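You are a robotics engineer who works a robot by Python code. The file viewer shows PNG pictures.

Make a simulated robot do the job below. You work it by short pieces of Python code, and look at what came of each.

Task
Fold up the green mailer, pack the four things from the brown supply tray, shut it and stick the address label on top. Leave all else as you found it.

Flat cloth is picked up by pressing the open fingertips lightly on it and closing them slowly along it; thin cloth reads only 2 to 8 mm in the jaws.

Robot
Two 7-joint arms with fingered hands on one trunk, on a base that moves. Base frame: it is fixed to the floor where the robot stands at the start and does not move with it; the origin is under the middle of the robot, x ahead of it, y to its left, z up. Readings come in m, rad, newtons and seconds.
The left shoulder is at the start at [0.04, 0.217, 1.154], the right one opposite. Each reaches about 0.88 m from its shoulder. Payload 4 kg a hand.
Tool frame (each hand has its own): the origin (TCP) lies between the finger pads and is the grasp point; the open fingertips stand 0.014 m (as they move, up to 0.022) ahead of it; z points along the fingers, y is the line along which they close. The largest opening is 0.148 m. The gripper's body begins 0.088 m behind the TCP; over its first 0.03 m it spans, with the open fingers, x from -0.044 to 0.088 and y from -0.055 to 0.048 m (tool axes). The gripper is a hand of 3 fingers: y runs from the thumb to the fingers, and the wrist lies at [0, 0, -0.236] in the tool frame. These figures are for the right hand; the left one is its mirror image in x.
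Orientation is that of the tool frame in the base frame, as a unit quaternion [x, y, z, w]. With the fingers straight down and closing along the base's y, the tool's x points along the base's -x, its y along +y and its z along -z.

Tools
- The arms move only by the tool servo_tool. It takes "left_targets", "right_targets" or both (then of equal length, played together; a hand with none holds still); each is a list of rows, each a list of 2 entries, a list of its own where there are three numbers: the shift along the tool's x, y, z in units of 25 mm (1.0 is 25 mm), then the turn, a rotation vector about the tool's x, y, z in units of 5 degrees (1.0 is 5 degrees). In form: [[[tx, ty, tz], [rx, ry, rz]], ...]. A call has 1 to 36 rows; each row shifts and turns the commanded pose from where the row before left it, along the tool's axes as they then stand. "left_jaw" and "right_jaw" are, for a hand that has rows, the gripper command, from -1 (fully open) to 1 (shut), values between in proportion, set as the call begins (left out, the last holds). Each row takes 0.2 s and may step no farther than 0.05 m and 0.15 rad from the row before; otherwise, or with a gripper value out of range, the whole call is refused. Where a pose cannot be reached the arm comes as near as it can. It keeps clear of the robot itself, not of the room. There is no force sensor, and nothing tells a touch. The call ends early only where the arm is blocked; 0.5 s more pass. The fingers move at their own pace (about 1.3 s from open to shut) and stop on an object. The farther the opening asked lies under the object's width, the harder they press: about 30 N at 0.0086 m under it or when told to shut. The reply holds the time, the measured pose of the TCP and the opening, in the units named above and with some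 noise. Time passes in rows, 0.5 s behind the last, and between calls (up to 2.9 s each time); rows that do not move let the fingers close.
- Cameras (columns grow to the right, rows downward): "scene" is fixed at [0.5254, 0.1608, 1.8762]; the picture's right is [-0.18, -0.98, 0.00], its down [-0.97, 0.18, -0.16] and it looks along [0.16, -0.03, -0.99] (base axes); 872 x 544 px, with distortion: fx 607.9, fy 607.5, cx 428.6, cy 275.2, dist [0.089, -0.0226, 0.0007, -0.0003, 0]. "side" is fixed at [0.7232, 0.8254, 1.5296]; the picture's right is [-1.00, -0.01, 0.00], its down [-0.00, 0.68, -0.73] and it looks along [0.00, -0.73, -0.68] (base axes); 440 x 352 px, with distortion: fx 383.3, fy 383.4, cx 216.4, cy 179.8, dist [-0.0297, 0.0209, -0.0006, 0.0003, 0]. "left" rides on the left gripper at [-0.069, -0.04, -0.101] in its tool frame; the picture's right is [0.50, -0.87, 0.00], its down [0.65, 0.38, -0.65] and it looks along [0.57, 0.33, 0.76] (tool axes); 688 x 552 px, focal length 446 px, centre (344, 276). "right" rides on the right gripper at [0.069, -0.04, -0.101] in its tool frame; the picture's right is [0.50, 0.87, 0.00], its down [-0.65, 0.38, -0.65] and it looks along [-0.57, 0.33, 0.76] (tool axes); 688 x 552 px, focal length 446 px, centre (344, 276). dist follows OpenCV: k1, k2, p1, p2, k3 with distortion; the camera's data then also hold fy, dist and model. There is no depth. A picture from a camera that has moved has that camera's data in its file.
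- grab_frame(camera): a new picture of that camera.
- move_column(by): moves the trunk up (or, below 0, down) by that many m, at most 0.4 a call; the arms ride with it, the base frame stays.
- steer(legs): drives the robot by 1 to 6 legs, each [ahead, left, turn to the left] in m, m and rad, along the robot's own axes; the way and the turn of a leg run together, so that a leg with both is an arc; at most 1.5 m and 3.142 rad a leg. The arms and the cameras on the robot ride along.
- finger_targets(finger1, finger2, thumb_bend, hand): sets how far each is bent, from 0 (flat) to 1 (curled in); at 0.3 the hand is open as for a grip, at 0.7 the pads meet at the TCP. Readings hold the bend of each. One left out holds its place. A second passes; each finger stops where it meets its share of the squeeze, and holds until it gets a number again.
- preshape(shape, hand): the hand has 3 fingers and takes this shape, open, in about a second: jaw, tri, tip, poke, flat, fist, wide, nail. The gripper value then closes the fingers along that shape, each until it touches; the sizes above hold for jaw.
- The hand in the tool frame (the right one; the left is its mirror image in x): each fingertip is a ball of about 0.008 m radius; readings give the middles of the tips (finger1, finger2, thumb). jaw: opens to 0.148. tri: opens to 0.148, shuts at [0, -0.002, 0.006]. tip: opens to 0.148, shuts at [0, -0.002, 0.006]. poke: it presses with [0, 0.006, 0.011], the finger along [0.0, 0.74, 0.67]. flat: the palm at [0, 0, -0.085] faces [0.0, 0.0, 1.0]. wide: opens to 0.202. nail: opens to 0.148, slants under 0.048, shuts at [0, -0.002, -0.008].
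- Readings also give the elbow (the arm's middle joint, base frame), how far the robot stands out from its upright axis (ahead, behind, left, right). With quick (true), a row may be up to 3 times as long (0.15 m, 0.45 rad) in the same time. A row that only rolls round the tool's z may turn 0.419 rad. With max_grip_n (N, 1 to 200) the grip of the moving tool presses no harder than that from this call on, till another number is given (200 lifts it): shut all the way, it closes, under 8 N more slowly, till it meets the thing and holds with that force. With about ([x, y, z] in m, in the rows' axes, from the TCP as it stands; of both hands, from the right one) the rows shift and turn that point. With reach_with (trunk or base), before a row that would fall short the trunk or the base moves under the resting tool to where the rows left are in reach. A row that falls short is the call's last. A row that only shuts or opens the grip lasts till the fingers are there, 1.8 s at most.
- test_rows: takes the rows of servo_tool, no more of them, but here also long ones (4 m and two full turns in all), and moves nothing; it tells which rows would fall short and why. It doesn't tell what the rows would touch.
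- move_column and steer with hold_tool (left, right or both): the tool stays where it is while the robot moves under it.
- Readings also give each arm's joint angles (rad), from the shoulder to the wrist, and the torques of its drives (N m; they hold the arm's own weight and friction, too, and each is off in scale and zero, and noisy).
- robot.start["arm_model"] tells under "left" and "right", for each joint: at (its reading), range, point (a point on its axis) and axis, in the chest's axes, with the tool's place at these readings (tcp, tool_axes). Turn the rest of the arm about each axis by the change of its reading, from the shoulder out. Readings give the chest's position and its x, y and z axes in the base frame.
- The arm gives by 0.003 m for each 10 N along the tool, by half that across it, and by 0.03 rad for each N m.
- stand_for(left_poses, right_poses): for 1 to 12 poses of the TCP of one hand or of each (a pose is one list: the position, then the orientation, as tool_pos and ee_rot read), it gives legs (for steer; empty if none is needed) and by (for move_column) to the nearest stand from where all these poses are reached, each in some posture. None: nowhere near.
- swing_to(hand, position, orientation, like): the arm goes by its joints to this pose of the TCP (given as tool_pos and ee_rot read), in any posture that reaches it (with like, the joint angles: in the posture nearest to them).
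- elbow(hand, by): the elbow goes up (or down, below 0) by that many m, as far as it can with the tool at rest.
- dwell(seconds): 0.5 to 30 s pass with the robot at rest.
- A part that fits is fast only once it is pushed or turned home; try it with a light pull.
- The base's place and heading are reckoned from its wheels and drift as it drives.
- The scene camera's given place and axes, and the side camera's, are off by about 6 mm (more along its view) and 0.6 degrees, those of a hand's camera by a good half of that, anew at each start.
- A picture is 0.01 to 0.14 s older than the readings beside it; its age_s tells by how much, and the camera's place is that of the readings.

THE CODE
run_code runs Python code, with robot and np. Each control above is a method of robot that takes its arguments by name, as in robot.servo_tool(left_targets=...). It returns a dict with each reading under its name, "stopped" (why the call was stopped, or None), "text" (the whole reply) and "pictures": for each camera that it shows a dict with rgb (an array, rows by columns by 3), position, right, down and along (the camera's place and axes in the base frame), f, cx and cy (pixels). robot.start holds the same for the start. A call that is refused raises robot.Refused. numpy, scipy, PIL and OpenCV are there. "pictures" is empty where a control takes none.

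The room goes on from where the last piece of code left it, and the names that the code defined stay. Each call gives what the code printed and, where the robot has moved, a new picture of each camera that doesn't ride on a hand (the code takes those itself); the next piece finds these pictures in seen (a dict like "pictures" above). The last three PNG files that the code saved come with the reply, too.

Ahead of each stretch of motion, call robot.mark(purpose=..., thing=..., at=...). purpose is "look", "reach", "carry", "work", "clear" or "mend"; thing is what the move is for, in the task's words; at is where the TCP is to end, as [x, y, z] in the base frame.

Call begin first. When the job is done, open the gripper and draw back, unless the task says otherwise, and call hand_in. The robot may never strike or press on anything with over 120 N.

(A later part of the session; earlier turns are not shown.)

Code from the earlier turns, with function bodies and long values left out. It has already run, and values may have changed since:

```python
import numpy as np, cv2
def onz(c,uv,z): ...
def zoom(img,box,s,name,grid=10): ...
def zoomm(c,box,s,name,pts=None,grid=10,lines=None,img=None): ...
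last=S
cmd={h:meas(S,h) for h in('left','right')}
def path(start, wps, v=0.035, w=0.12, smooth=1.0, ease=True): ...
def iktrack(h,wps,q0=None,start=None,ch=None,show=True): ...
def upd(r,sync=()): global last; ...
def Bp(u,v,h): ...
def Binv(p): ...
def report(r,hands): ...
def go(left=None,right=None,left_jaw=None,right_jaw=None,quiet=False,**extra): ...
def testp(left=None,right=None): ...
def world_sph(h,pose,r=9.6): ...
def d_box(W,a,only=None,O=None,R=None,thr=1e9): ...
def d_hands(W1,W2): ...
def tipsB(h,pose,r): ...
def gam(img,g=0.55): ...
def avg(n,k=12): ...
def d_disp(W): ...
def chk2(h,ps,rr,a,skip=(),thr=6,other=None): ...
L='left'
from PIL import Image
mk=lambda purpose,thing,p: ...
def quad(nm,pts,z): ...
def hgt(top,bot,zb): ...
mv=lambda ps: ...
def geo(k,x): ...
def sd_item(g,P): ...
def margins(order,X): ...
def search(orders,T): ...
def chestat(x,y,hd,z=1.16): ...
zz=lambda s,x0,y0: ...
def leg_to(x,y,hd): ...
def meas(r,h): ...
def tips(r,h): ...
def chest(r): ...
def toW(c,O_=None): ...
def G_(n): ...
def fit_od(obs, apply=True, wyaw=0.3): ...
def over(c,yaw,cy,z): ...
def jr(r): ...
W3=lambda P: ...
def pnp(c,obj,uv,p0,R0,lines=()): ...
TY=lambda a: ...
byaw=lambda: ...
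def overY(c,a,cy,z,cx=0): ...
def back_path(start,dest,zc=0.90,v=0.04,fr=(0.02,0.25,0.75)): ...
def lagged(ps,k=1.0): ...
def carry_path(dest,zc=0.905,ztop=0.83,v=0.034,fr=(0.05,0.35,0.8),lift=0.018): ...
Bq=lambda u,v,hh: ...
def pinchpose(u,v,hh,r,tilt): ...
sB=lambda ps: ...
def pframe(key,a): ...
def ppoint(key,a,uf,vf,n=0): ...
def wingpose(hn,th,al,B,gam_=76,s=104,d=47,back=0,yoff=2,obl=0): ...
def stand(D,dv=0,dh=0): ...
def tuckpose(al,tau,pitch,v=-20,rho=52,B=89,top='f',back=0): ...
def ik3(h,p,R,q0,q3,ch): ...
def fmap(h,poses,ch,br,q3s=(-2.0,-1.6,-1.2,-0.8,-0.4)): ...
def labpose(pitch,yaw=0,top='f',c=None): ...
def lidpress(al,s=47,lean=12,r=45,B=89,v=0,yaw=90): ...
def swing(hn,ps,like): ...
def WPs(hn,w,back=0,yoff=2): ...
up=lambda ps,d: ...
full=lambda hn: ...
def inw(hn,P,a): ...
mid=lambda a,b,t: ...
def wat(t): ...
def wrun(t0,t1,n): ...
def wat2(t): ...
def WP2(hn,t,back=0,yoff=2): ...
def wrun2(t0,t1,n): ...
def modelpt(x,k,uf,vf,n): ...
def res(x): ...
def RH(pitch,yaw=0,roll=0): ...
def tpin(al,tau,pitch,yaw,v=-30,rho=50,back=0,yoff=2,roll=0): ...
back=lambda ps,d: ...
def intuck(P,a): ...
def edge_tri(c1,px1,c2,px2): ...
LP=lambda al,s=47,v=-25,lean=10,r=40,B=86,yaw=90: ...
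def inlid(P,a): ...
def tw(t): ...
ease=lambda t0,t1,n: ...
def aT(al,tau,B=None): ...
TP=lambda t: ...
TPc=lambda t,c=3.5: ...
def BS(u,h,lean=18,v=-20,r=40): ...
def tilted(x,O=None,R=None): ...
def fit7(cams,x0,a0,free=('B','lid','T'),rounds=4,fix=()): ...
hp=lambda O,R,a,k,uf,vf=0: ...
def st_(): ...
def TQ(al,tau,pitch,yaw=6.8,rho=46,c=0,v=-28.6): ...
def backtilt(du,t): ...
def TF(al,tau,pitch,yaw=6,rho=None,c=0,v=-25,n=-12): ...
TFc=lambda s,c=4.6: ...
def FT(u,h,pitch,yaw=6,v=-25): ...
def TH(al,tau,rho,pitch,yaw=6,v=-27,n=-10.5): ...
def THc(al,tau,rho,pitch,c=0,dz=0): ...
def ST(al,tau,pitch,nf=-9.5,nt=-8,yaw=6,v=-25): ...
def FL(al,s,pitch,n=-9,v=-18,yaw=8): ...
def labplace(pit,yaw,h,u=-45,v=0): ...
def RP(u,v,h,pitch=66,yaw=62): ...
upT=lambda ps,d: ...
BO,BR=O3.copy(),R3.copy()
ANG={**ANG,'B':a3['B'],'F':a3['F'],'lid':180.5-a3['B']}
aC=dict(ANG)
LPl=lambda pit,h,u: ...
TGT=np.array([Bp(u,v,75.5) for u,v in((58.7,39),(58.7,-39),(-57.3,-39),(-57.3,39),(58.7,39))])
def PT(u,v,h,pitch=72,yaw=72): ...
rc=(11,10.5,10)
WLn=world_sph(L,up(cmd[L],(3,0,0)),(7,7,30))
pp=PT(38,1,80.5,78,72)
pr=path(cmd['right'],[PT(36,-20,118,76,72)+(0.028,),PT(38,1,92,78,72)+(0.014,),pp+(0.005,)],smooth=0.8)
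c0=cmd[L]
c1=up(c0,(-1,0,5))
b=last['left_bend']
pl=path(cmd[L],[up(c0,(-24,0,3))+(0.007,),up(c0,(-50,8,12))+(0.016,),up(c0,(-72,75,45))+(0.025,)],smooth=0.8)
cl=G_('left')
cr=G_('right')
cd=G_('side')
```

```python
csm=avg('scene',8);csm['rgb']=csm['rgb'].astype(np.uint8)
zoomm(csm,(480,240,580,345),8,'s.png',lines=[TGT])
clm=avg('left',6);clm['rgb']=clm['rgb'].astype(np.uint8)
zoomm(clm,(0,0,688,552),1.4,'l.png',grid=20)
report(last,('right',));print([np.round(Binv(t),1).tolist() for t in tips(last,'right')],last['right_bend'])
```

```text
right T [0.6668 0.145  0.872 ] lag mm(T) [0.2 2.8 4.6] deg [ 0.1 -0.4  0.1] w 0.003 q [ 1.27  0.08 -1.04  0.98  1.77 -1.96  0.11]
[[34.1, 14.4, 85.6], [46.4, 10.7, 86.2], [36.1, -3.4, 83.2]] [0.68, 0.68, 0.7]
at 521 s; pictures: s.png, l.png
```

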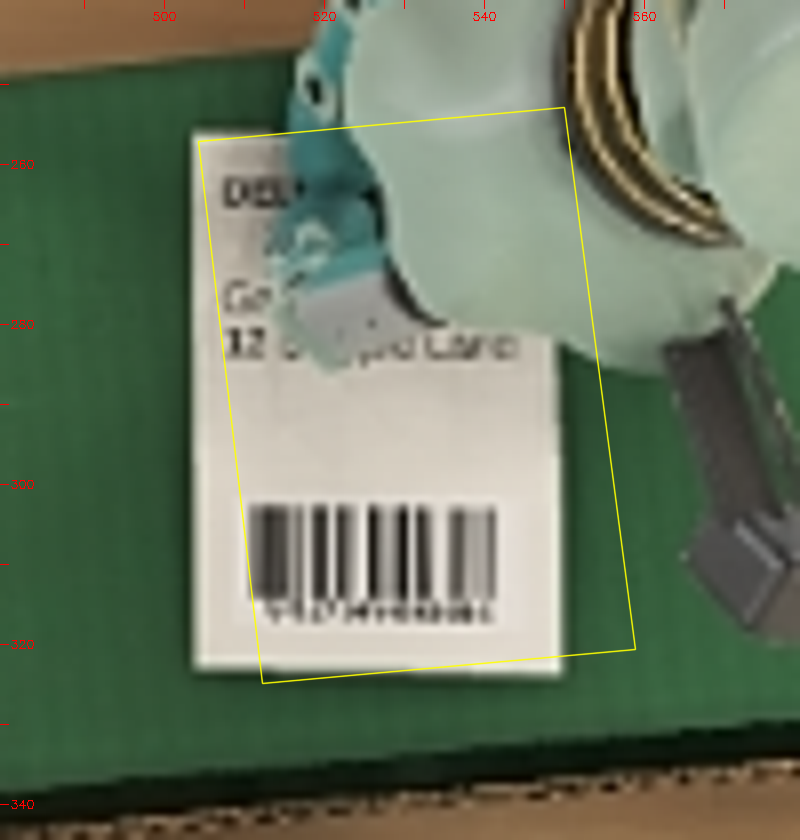

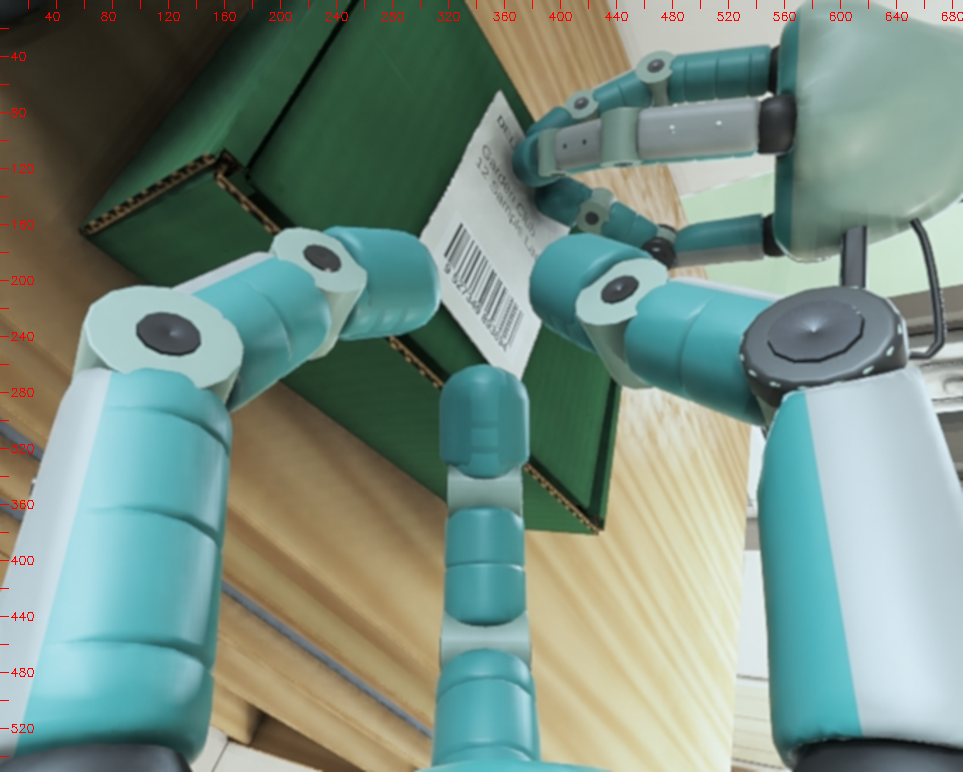

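```python
P2=lambda u,v,h:PT(u,v,h,82,74)
hop=lambda u,v:[P2(u,v,92)+(0.016,),P2(u,v,79.5)+(0.007,)]
pr=path(cmd['right'],[PT(35,1,93,79,72)+(0.010,)]+hop(0,8),smooth=0.7);pr+=[pr[-1]]*2
pr2=path(pr[-1],[P2(-3,8,92)+(0.010,)]+hop(-38,12),smooth=0.7);pr2+=[pr2[-1]]*2
LE=labplace(14,-14,185,u=-112,v=215)
pl=path(cmd[L],[LE],v=0.022);print(len(pl),len(pr),len(pr2),testp(pl,pr+pr2))
chk2(L,pl,19,aC,thr=15,other=lambda i:world_sph('right',pr[min(i,len(pr)-1)],rc))
mk('work','press the address label on the lid',pr2[-1][0])
r=go(pl,pr)
print([np.round(Binv(t),1).tolist() for t in tips(last,'right')])
r=go(None,pr2)
print([np.round(Binv(t),1).tolist() for t in tips(last,'right')],last['right_bend'])
cr=G_('right');cs=G_('scene');cd=G_('side')
zoomm(cr,(0,0,688,552),1.3,'r.png',grid=20)
zoomm(cd,(195,105,320,205),7,'d.png')
```

```text
8 9 8 left hand would fall short: row 3, 4, 5, 6, 7, 8 (row 3: joint 4 at its end (1 is at the shoulder); short by 0.02 m and 0.017 rad; the last pose is in reach with the trunk moved by 0.05 m; with reach_with the robot looks for a place from which the rows are in reach)
dispenser 75
TEXT ['left hand out of reach, approached as far as the arm can: row 3 (row 3: joint 4 at its end (1 is at the shoulder); short by 0.018 m and 0.017 rad)', "left joints allow a turn about the tool's z of: [3.316, -3.316]", "right joints allow a turn about the tool's z of: [2.967, -3.142]"]
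left T [0.4911 0.2204 0.9273] lag mm(T) [  17.  -106.6  -38.2] deg [-0.   4.6  4. ] w 0.0235 q [ 0.93  0.61 -1.56  2.52  0.46 -2.19 -0.96]
right T [0.6492 0.1439 0.8797] lag mm(T) [21.1  1.3 13.3] deg [ 1.6 -0.2 -1.2] w 0.0057 q [ 1.28  0.1  -1.08  1.07  1.84 -2.04  0.23]
[[16.2, 16.2, 92.9], [28.7, 12.7, 93.4], [18.0, -4.1, 91.4]]
TEXT ["right joints allow a turn about the tool's z of: [2.793, -3.491]"]
right T [0.6106 0.1406 0.8803] lag mm(T) [20.6  1.  13.9] deg [ 1.6 -0.2 -1.4] w 0.0057 q [ 1.26  0.17 -1.13  1.31  1.9  -2.06  0.41]
[[-22.3, 20.0, 93.5], [-9.9, 16.4, 94.0], [-20.6, -0.4, 92.0]] [0.68, 0.68, 0.69]
at 524 s; pictures: scene, side, r.png, d.png
```

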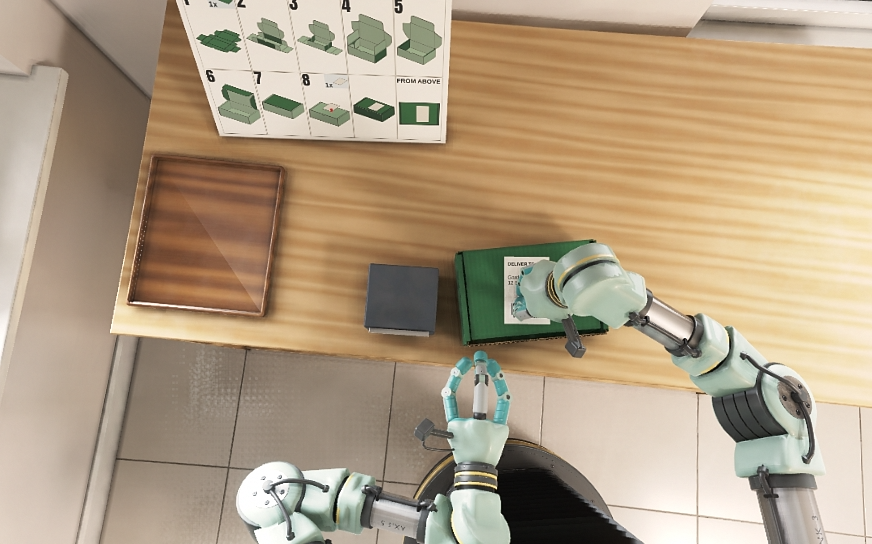

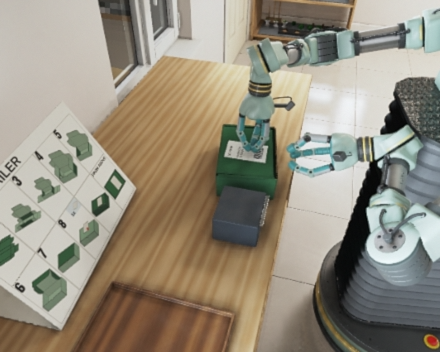

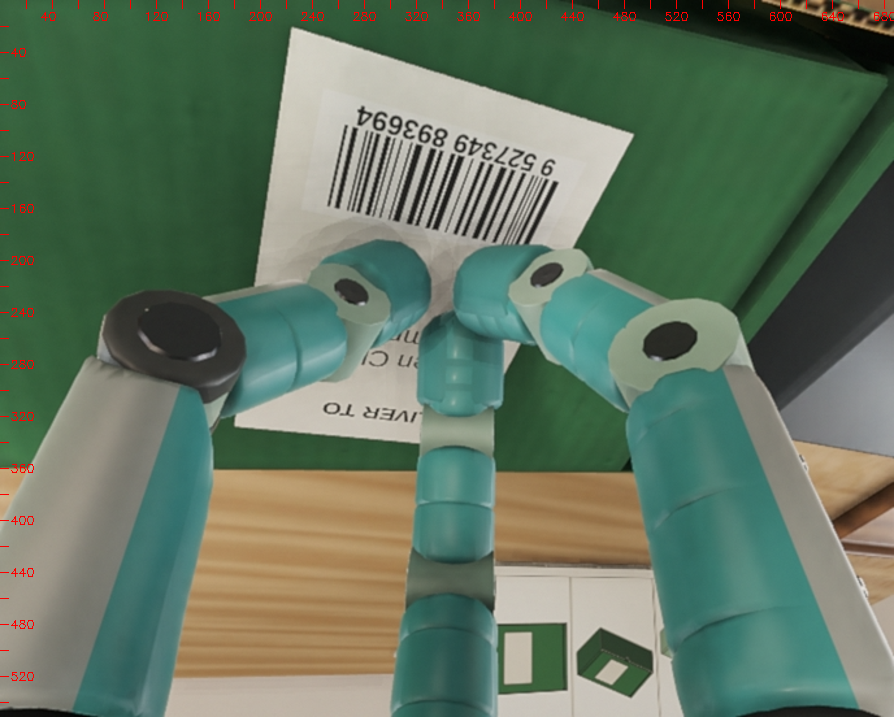

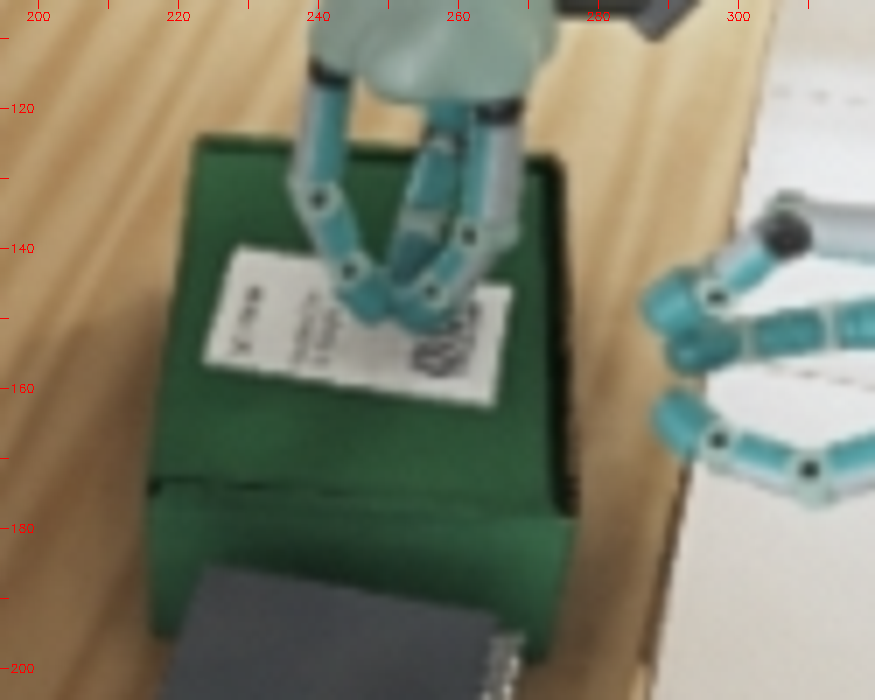

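```python
upd(last,sync=(L,'right'))
m=meas(last,'right');cmd['right']=(m[0]-BR@np.array([0,0.001,0.0005]),m[1])
hop=lambda u,v:[P2(u,v,91)+(0.016,),P2(u,v,79.5)+(0.007,)]
pr=path(cmd['right'],hop(0,7),smooth=0.7);pr+=[pr[-1]]*2
pr2=path(pr[-1],[P2(-3,7,92)+(0.010,)]+hop(-38,11),smooth=0.7);pr2+=[pr2[-1]]*2
t=testp(None,pr+pr2);print(t);assert t.startswith('every')
mk('work','press the address label on the lid',pr2[-1][0])
r=go(None,pr)
print([np.round(Binv(t),1).tolist() for t in tips(last,'right')])
cr1=G_('right')
r=go(None,pr2)
print([np.round(Binv(t),1).tolist() for t in tips(last,'right')],last['right_bend'])
cr=G_('right');cs=G_('scene');cd=G_('side');cl=G_('left')
zoomm(cr1,(0,0,688,552),1.2,'a.png',grid=20)
zoomm(cr,(0,0,688,552),1.2,'r.png',grid=20)
zoomm(cl,(0,0,688,552),1.2,'l.png',grid=20)
```

```text
every row is in reach
TEXT ["right joints allow a turn about the tool's z of: [2.793, -3.316]"]
right T [0.6286 0.1434 0.8706] lag mm(T) [0.3 1.9 4.2] deg [-0.1 -0.4  0.2] w 0.0048 q [ 1.26  0.12 -1.12  1.16  1.86 -2.06  0.29]
[[-4.3, 19.2, 83.5], [8.2, 16.0, 84.0], [-1.6, 0.3, 83.3]]
TEXT ["right joints allow a turn about the tool's z of: [3.316, -3.665]"]
right T [0.5903 0.1398 0.8694] lag mm(T) [0.1 1.2 3. ] deg [-0.1 -0.2  0.2] w 0.0052 q [ 1.25  0.19 -1.18  1.38  1.91 -2.07  0.46]
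[[-43.2, 22.2, 82.1], [-30.2, 19.4, 82.8], [-40.9, 3.0, 81.0]] [0.68, 0.69, 0.69]
at 528 s; pictures: scene, side, a.png, r.png, l.png
```

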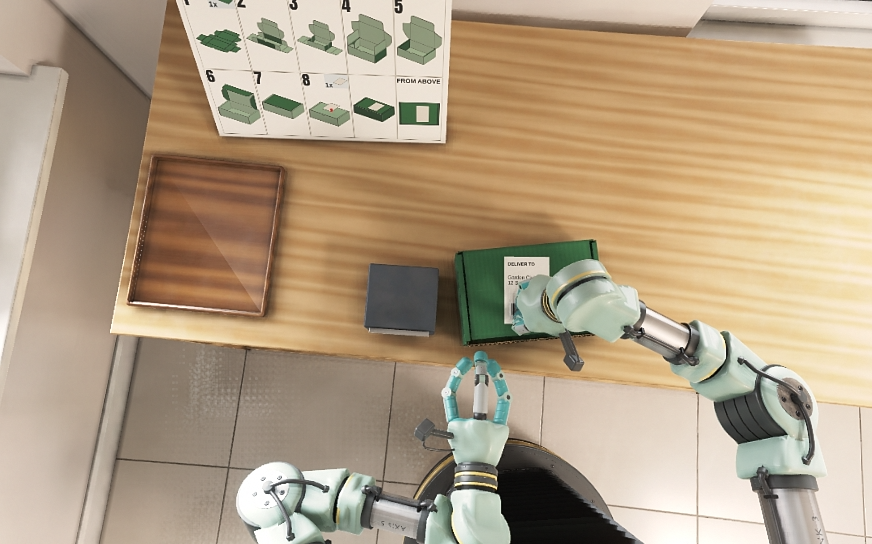

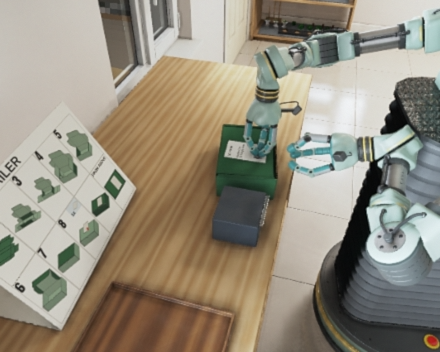

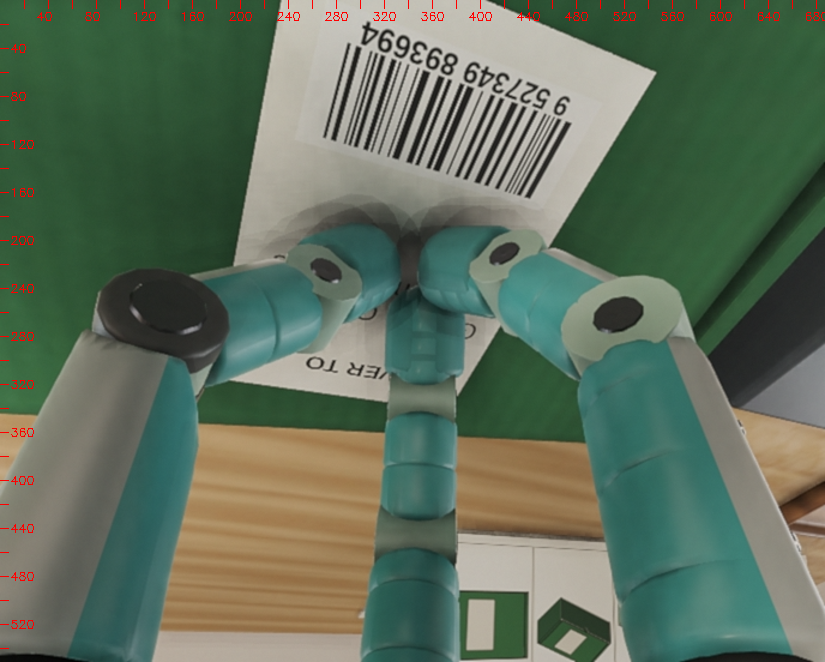

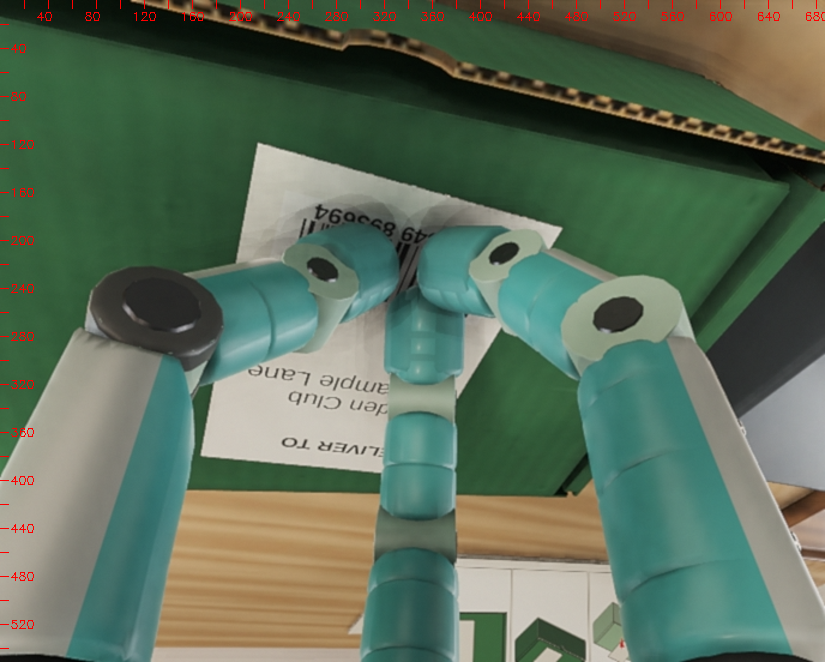

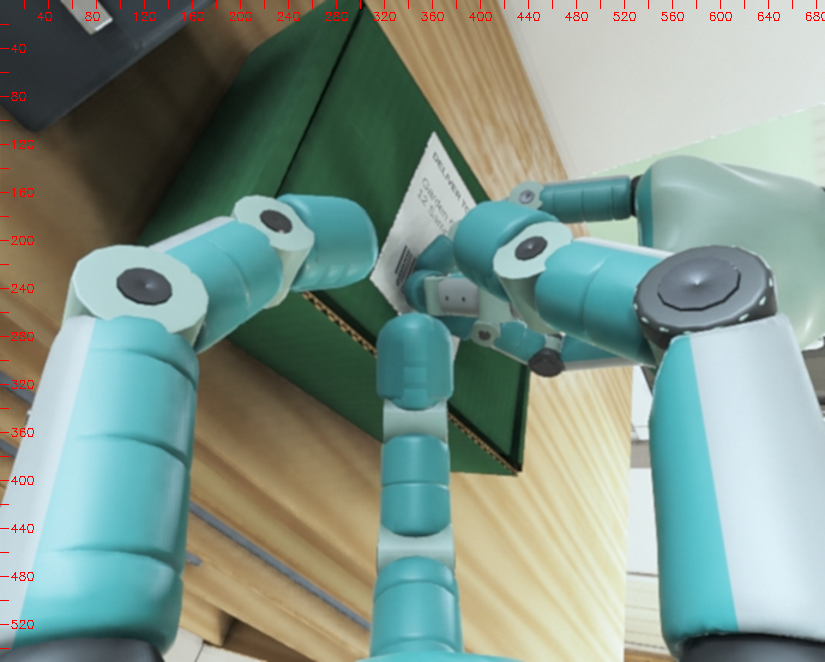

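```python
cs0=avg('scene',6);cs0['rgb']=cs0['rgb'].astype(np.uint8);cd0=avg('side',6);cd0['rgb']=cd0['rgb'].astype(np.uint8)
pr=path(cmd['right'],[P2(-38,-2,79)],v=0.004,smooth=0.7)
mk('work','rub the address label to check that it holds',pr[-1][0])
r=go(None,pr)
print([np.round(Binv(t),1).tolist() for t in tips(last,'right')],last['right_bend'])
cs1=avg('scene',6);cs1['rgb']=cs1['rgb'].astype(np.uint8);cd1=avg('side',6);cd1['rgb']=cd1['rgb'].astype(np.uint8)
zoom(cs0['rgb'],(445,235,625,355),3.2,'a.png');zoom(cs1['rgb'],(445,235,625,355),3.2,'b.png')
Image.fromarray(np.vstack([np.array(Image.open('a.png')),np.array(Image.open('b.png'))])).save('s.png')
cr=G_('right');zoomm(cr,(0,0,688,552),1.2,'r.png',grid=20)
```

```text
TEXT ["right joints allow a turn about the tool's z of: [3.316, -3.665]"]
right T [0.593  0.1259 0.8688] lag mm(T) [0.5 0.1 2.9] deg [-0.1 -0.2  0.2] w 0.0029 q [ 1.24  0.22 -1.18  1.4   1.92 -2.07  0.45]
[[-43.0, 8.1, 81.5], [-30.0, 5.3, 82.2], [-40.5, -10.1, 80.7]] [0.68, 0.68, 0.7]
at 530 s; pictures: scene, side, b.png, s.png, r.png
```

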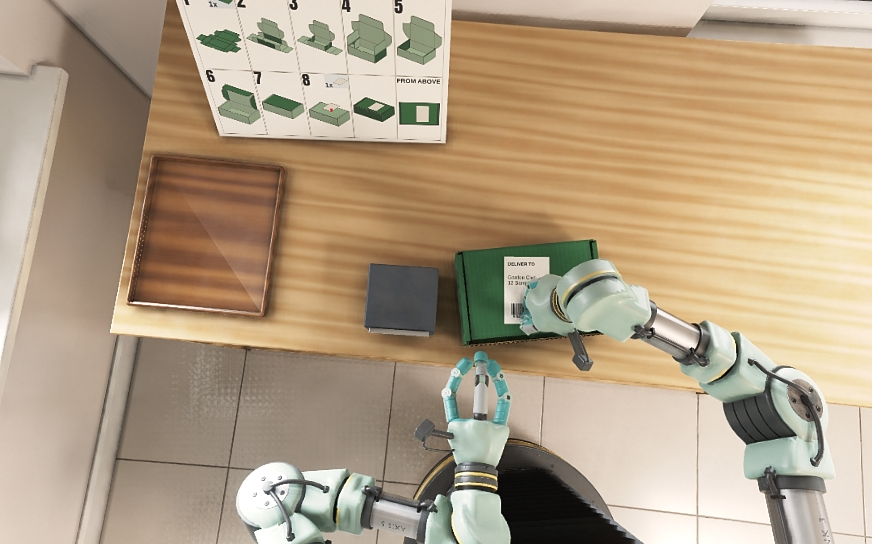

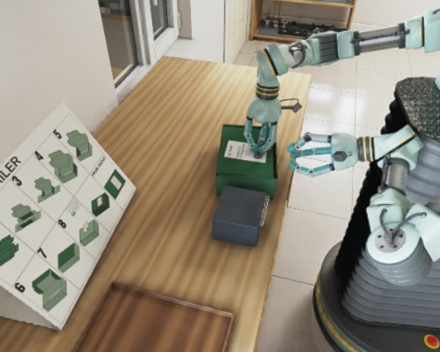

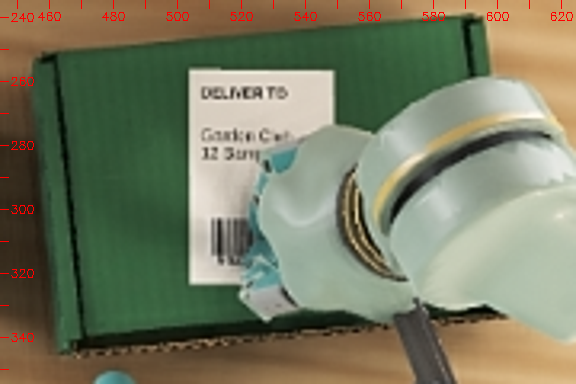

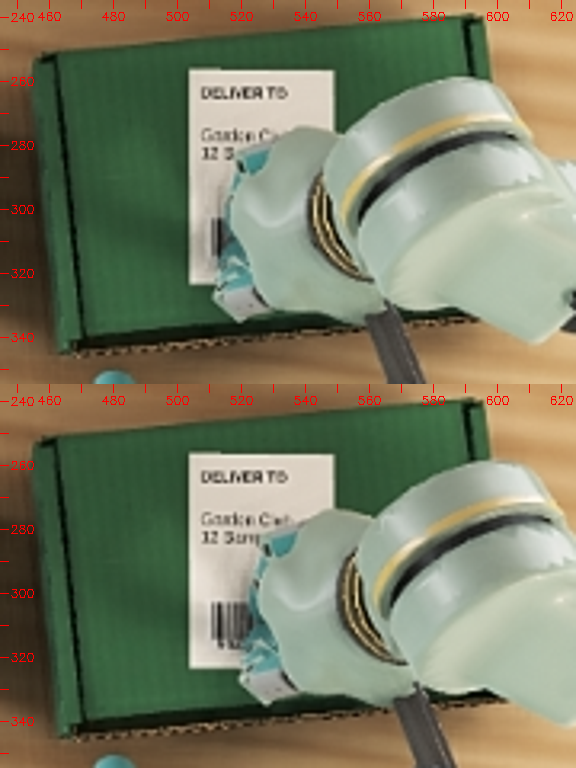

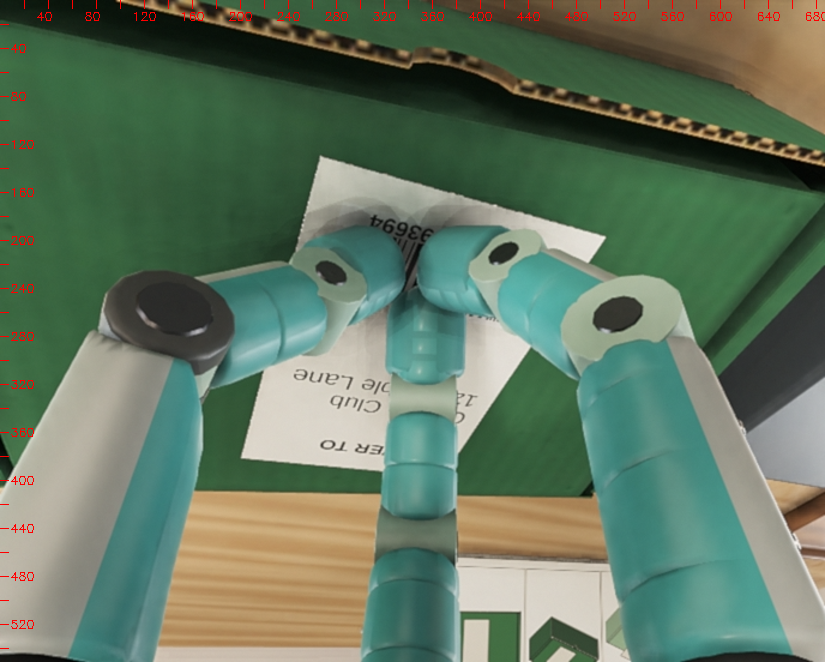

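```python
wp=[P2(-40,6,75.5)+(0.003,),P2(-20,9,76.5)+(0.007,),PT(2,7,77.8,81,74)+(0.007,),PT(40,3,78.3,80,73)+(0.007,)]
pr=path(cmd['right'],wp,smooth=0.8);pr+=[pr[-1]];t=testp(None,pr);print(len(pr),t);assert t.startswith('every')
mk('work','smooth the address label down on the lid',pr[-1][0])
r=go(None,pr)
print([np.round(Binv(t),1).tolist() for t in tips(last,'right')],last['right_bend'])
cs1=avg('scene',6);cs1['rgb']=cs1['rgb'].astype(np.uint8)
zoom(cs1['rgb'],(445,215,625,355),4.5,'s.png')
cr=G_('right');zoomm(cr,(0,0,688,552),1.2,'r.png',grid=20)
```

```text
17 every row is in reach
TEXT ["right joints allow a turn about the tool's z of: [2.967, -2.967]"]
right T [0.6671 0.1489 0.8703] lag mm(T) [-1.2  4.2  5.1] deg [0.  0.1 0.4] w 0.0034 q [ 1.29  0.04 -1.04  0.9   1.77 -1.98  0.08]
[[33.6, 18.6, 83.5], [45.6, 15.5, 84.1], [36.9, -1.0, 82.3]] [0.68, 0.7, 0.68]
at 533 s; pictures: scene, side, s.png, r.png
```

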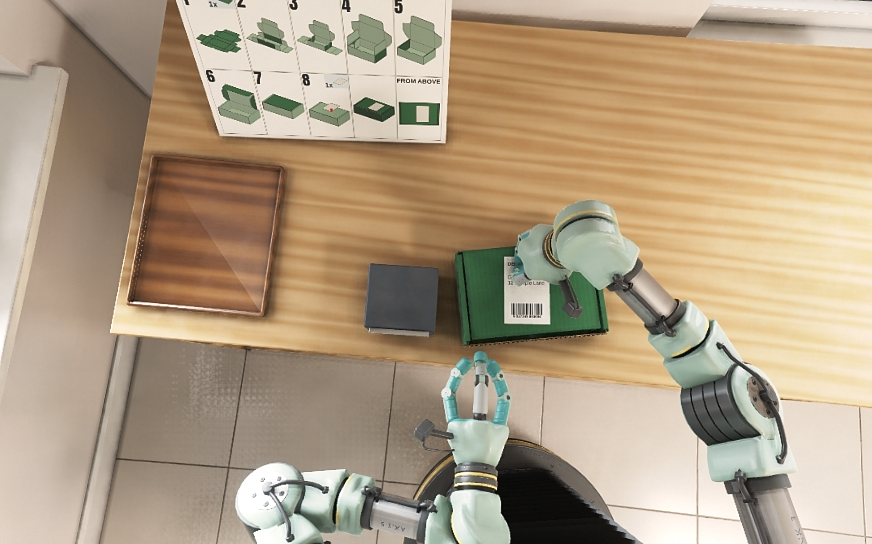

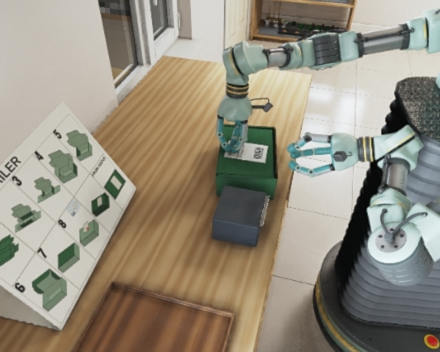

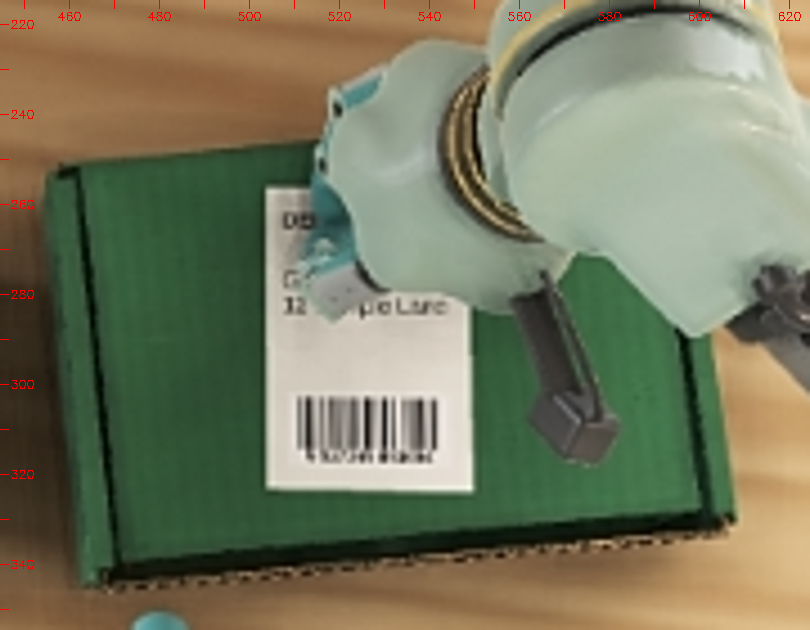

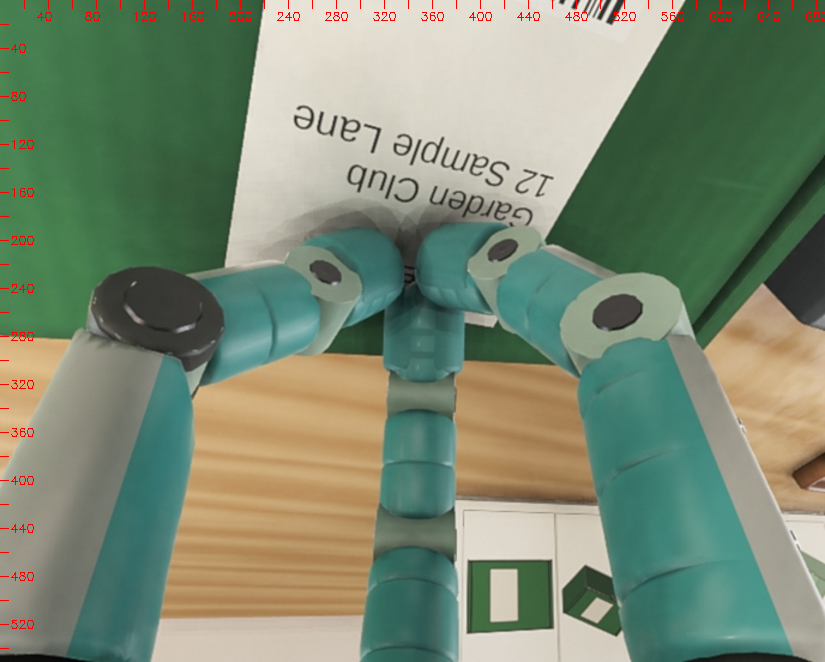

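```python
upd(last,sync=(L,))
RE=PT(-15,-235,215,76,60)
pr_a=path(cmd['right'],[up(cmd['right'],(-2,-3,22))+(0.014,),PT(25,-60,160,78,70)+(0.035,)],smooth=0.6)
pr_b=path(pr_a[-1],[RE],v=0.042)
print(testp(None,pr_a+pr_b),len(pr_a),len(pr_b))
for LE in(labplace(20,-25,215,u=-80,v=200),labplace(22,-35,215,u=-85,v=230),labplace(20,-20,200,u=-75,v=180)):
    pl=path(cmd[L],[LE],v=0.018,w=0.08);print(len(pl),testp(pl),np.round(iktrack(L,[LE],show=False),2),d_box(world_sph(L,LE,82),aC,thr=110),d_disp(world_sph(L,LE,82)))
print(d_box(world_sph('right',RE,82),aC,thr=130))
```

```text
every row is in reach 5 6
8 left hand would fall short: row 1, 2, 3, 4, 5, 6, 7, 8 (row 1: joint 4 at its end (1 is at the shoulder); short by 0.006 m and 0.017 rad; another posture of the arm reaches the last pose; with reach_with the robot looks for a place from which the rows are in reach) [ 1.38  1.16 -1.7   2.48  0.36 -1.1  -1.38] {'F': (103.4, 'f2d'), 'lid': (108.7, 'f2d'), 'eFL': (106.3, 'f2d'), 'SL': (103.3, 'f2d'), 'rL': (104.1, 'f2d'), 'iL': (106.3, 'f2d')} 90
10 left hand would fall short: row 1, 2, 3, 4, 5, 6, 7, 8, 9, 10 (row 1: joint 4 at its end (1 is at the shoulder); short by 0.007 m and 0.017 rad; another posture of the arm reaches the last pose; with reach_with the robot looks for a place from which the rows are in reach) [ 1.54  1.32 -1.83  2.36  0.39 -0.58 -1.74] {} 92
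7 left hand would fall short: row 1, 2, 3, 5 (row 1: joint 4 at its end (1 is at the shoulder); short by 0.005 m and 0.0 rad; another posture of the arm reaches the last pose; with reach_with the robot looks for a place from which the rows are in reach) [ 1.29  1.02 -1.66  2.49  0.39 -1.38 -1.24] {'F': (82.9, 'f2d'), 'lid': (86.3, 'f2d'), 'T': (87.6, 'f2d'), 'eFL': (86.1, 'f2d'), 'wL': (90.8, 'f2d'), 'SL': (83.6, 'f2d'), 'rL': (84.0, 'f2d'), 'iL': (85.2, 'f2d')} 75
{}
at 533 s; pictures: scene, side
```

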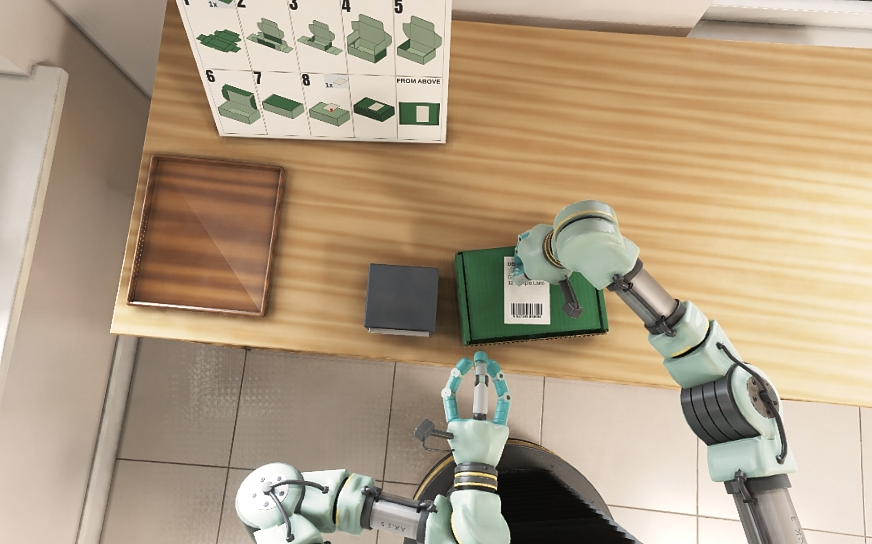

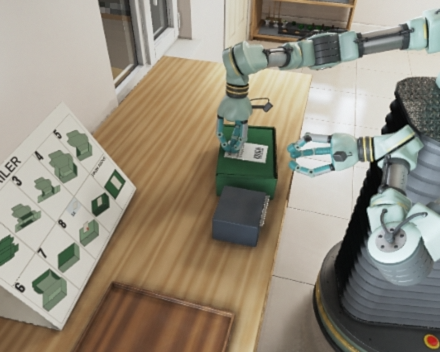

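```python
for LE in(labplace(55,-20,205,u=-95,v=205),labplace(60,-25,205,u=-105,v=215),labplace(48,-20,205,u=-80,v=200)):
    pl=path(cmd[L],[LE],v=0.018,w=0.075,smooth=0.6);print(len(pl),testp(pl),np.round(iktrack(L,[LE],show=False),2),min(v[0] for v in d_box(world_sph(L,LE,82),aC).values()),d_disp(world_sph(L,LE,82)))
```

```text
10 left hand would fall short: row 1, 2, 3, 4, 5, 6, 7, 8, 9, 10 (row 1: joint 4 at its end (1 is at the shoulder); short by 0.008 m and 0.035 rad; another posture of the arm reaches the last pose; with reach_with the robot looks for a place from which the rows are in reach) [ 1.45  0.95 -1.32  2.32  1.62 -1.7  -1.59] 123.7 100
11 left hand would fall short: row 1, 2, 3, 4, 5, 6, 7, 8, 9, 10, 11 (row 1: joint 4 at its end (1 is at the shoulder); short by 0.008 m and 0.052 rad; another posture of the arm reaches the last pose; with reach_with the robot looks for a place from which the rows are in reach) [ 1.52  0.99 -1.36  2.27  1.76 -1.66 -1.75] 140.1 105
8 left hand would fall short: row 1, 2, 3, 4, 5, 6, 7, 8 (row 1: joint 4 at its end (1 is at the shoulder); short by 0.01 m and 0.052 rad; another posture of the arm reaches the last pose; with reach_with the robot looks for a place from which the rows are in reach) [ 1.44  0.98 -1.37  2.35  1.41 -1.57 -1.59] 109.9 92
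at 533 s; pictures: scene, side
```

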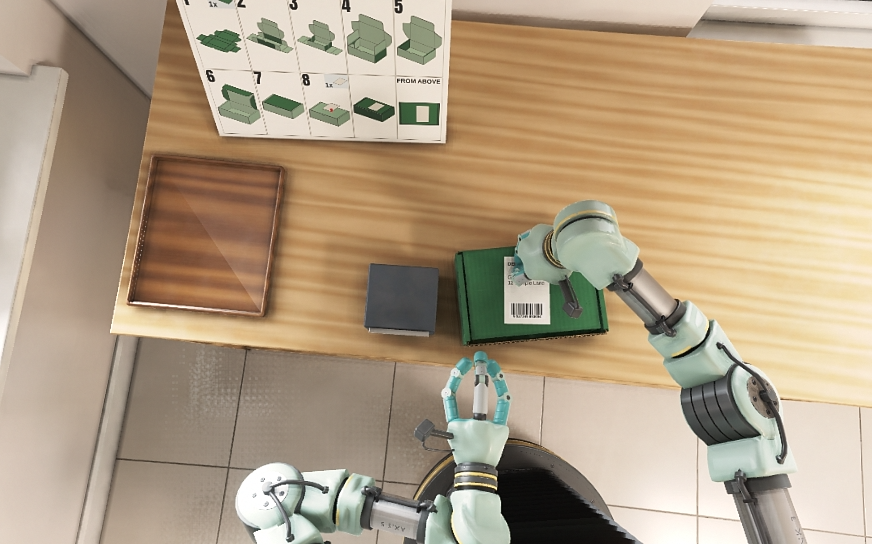

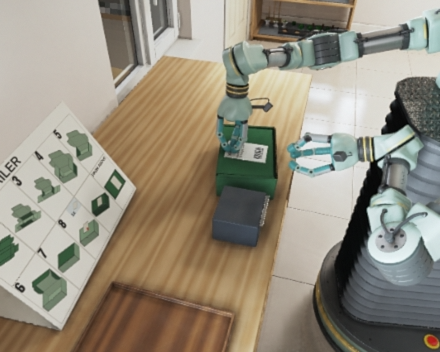

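```python
wr=cmd[L][0]-cmd[L][1][:,2]*0.236
for pit,yaw in((-4,-6),(-8,0),(0,-8)):
    R=labplace(pit,yaw,0)[1];LE=(wr+BR@np.array([0.014,0,-0.004])+R[:,2]*0.236,R)
    pl=path(cmd[L],[LE],v=0.018,w=0.075,smooth=0.6);print(len(pl),np.round(Binv(LE[0])),testp(pl),min(v[0] for v in d_box(world_sph(L,LE,82),aC).values()),d_disp(world_sph(L,LE,82)))
```

```text
6 [-95. 123. 235.] every row is in reach 112.5 110
8 [-95. 147. 251.] every row is in reach 129.1 127
5 [-95. 115. 218.] every row is in reach 96.4 93
at 533 s; pictures: scene, side
```

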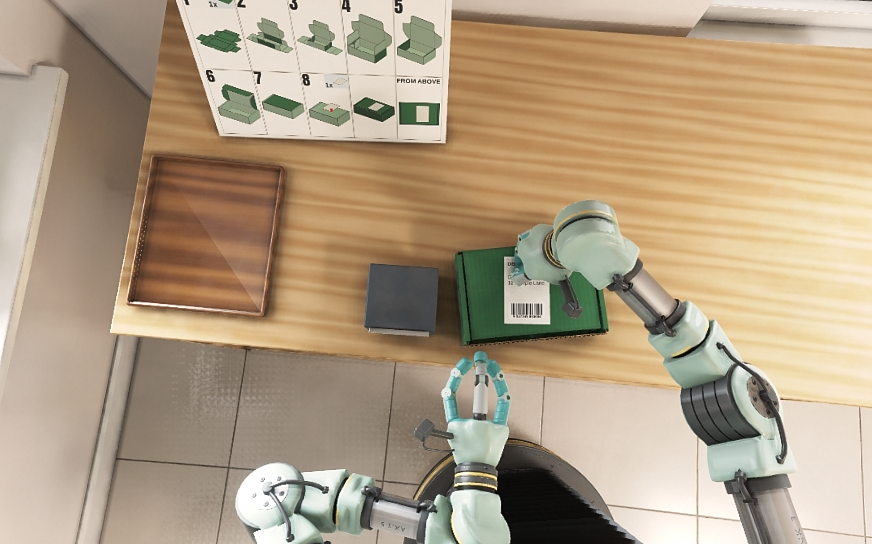

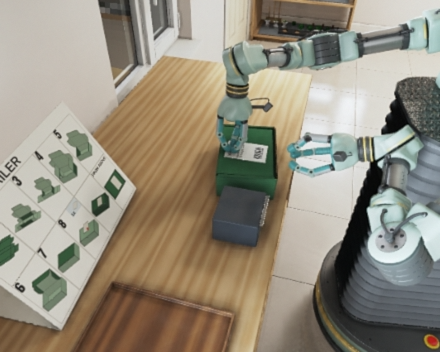

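```python
R=labplace(-8,0,0)[1];LE=(wr+BR@np.array([0.014,0,-0.004])+R[:,2]*0.236,R)
pl=path(cmd[L],[LE],v=0.018,w=0.075,smooth=0.6)
pr=path(cmd['right'],[up(cmd['right'],(-2,-3,22))+(0.014,),PT(25,-60,165,78,70)+(0.035,),RE+(0.042,)],smooth=0.8)
pl=[cmd[L]]*2+pl
t=testp(pl,pr);print(len(pl),len(pr),t);assert t.startswith('every')
mk('clear','the finished mailer',RE[0])
r=go(None,pr[:2],quiet=True)
r=go(pl[2:],pr[2:],left_jaw=-1,right_jaw=-1,max_grip_n=200)
print(last['left_bend'],last['right_bend'])
cs=avg('scene',8);cs['rgb']=cs['rgb'].astype(np.uint8);cd=avg('side',8);cd['rgb']=cd['rgb'].astype(np.uint8)
O3,R3,a3,x3=fit7([cs,cd],[0,0,0,0],dict(ANG),free=('B','F'),fix=(3,))
zoom(gam(cs['rgb'],0.8),(350,225,630,365),3.8,'s.png');zoom(gam(cd['rgb'],0.75),(200,110,300,210),8,'d.png')
cr=G_('right');zoomm(cr,(0,0,688,552),1.2,'r.png',grid=20)
```

```text
10 10 every row is in reach
TEXT ["right joints allow a turn about the tool's z of: [2.967, -3.142]"]
TEXT ["left joints allow a turn about the tool's z of: [2.793, -4.363]", "right joints allow a turn about the tool's z of: [3.316, -3.84]"]
left T [0.5116 0.2633 1.0333] lag mm(T) [2.5 0.2 1.4] deg [0.1 0.3 0.2] w 0.1474 q [ 0.99  0.62 -1.6   2.48  0.08 -2.3  -0.92]
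right T [ 0.6583 -0.0982  1.0006] lag mm(T) [ 1.2  1.5 -1.2] deg [ 0.3 -0.1  0. ] w 0.1477 q [ 1.4   0.69 -1.01  1.45  2.25 -2.21  0.41]
[0.3, 0.3, 0.3] [0.3, 0.3, 0.3]
inl 0.72 du dv yaw tilt [-0.4  0.8 -0.2  0. ] {'B': 89.6, 'F': 87.6}
at 537 s; pictures: scene, side, s.png, d.png, r.png
```

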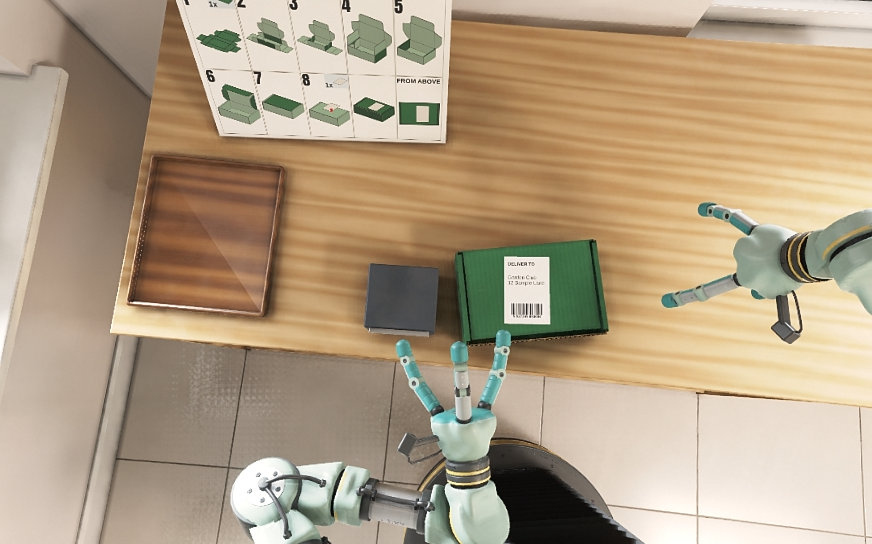

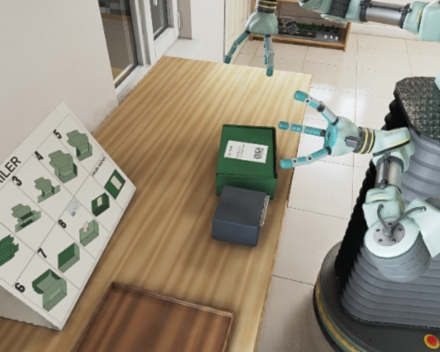

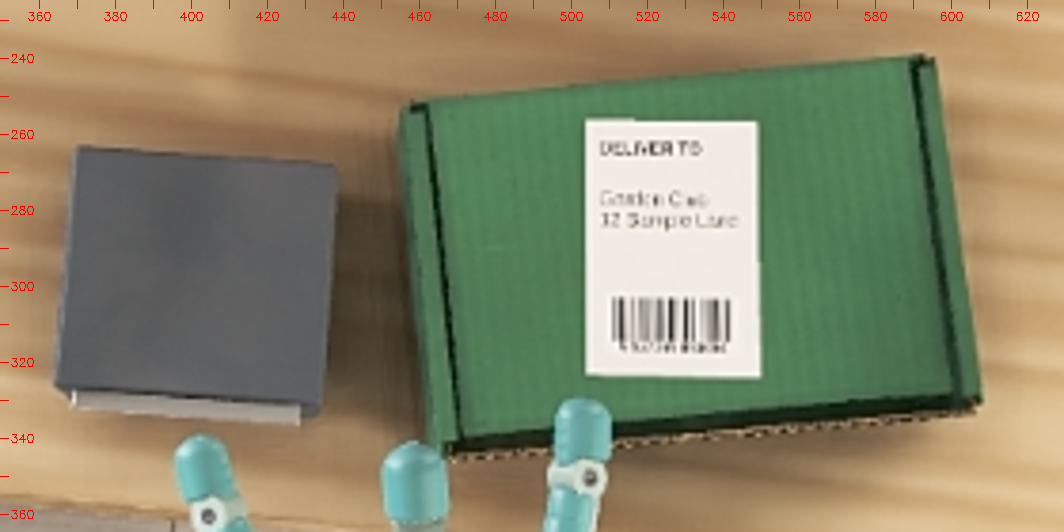

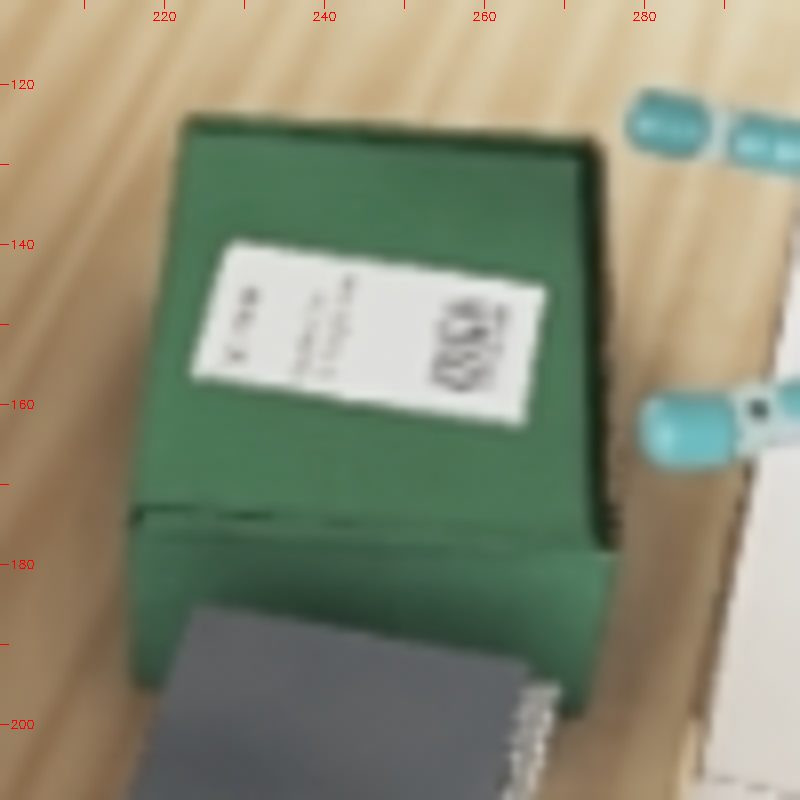

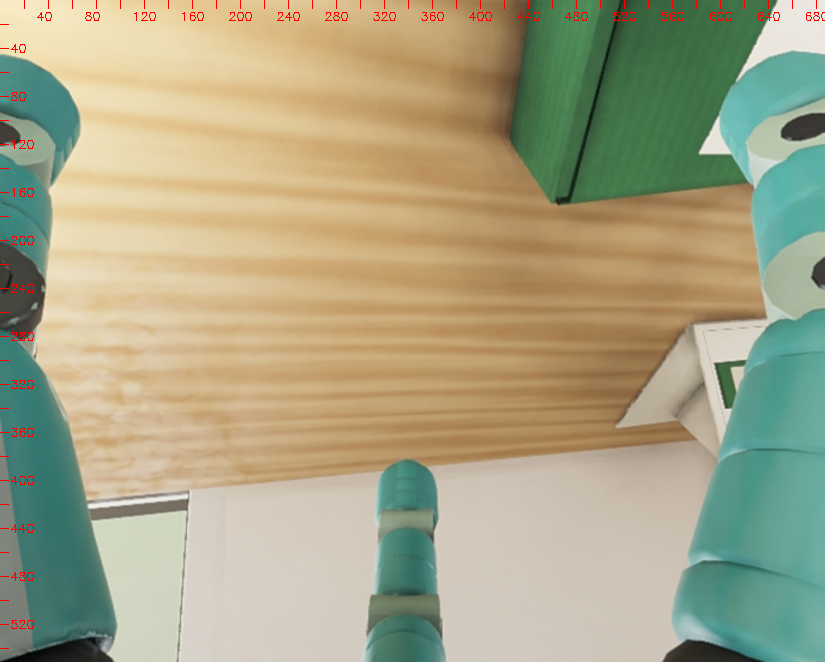

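```python
r=upd(robot.dwell(seconds=6))
cs2=avg('scene',8);cd2=avg('side',8)
d=np.abs(cs2['rgb'][230:350,445:615]-cs['rgb'][230:350,445:615].astype(float)).mean(2);d2=np.abs(cd2['rgb'][115:200,210:280]-cd['rgb'][115:200,210:280].astype(float)).mean(2)
print('change over the wait: scene mean %.1f max %.1f | side mean %.1f max %.1f'%(d.mean(),d.max(),d2.mean(),d2.max()))
s0=robot.start['pictures']['scene']['rgb']
Image.fromarray(np.vstack([s0[:400],cs2['rgb'].astype(np.uint8)[:400]])).save('s.png')
f38=zz(3.8,350,225);Lc=np.array([Binv(onz(cs,f38(*p),Bp(0,0,75)[2])) for p in((586,119),(758,123),(761,377),(586,374))]);print(np.round(Lc,1),np.round(Lc.mean(0),1),'skew',round(np.degrees(np.arctan2(Lc[0,1]-Lc[3,1],Lc[0,0]-Lc[3,0])),1))
```

```text
change over the wait: scene mean 1.0 max 66.5 | side mean 0.8 max 4.9
[[ 61.2  39.7  75. ]
 [ 52.2 -36.5  75. ]
 [-60.9 -23.3  75. ]
 [-52.6  52.8  75. ]] [-0.   8.2 75. ] skew -6.6
at 543 s; pictures: scene, side, s.png
```

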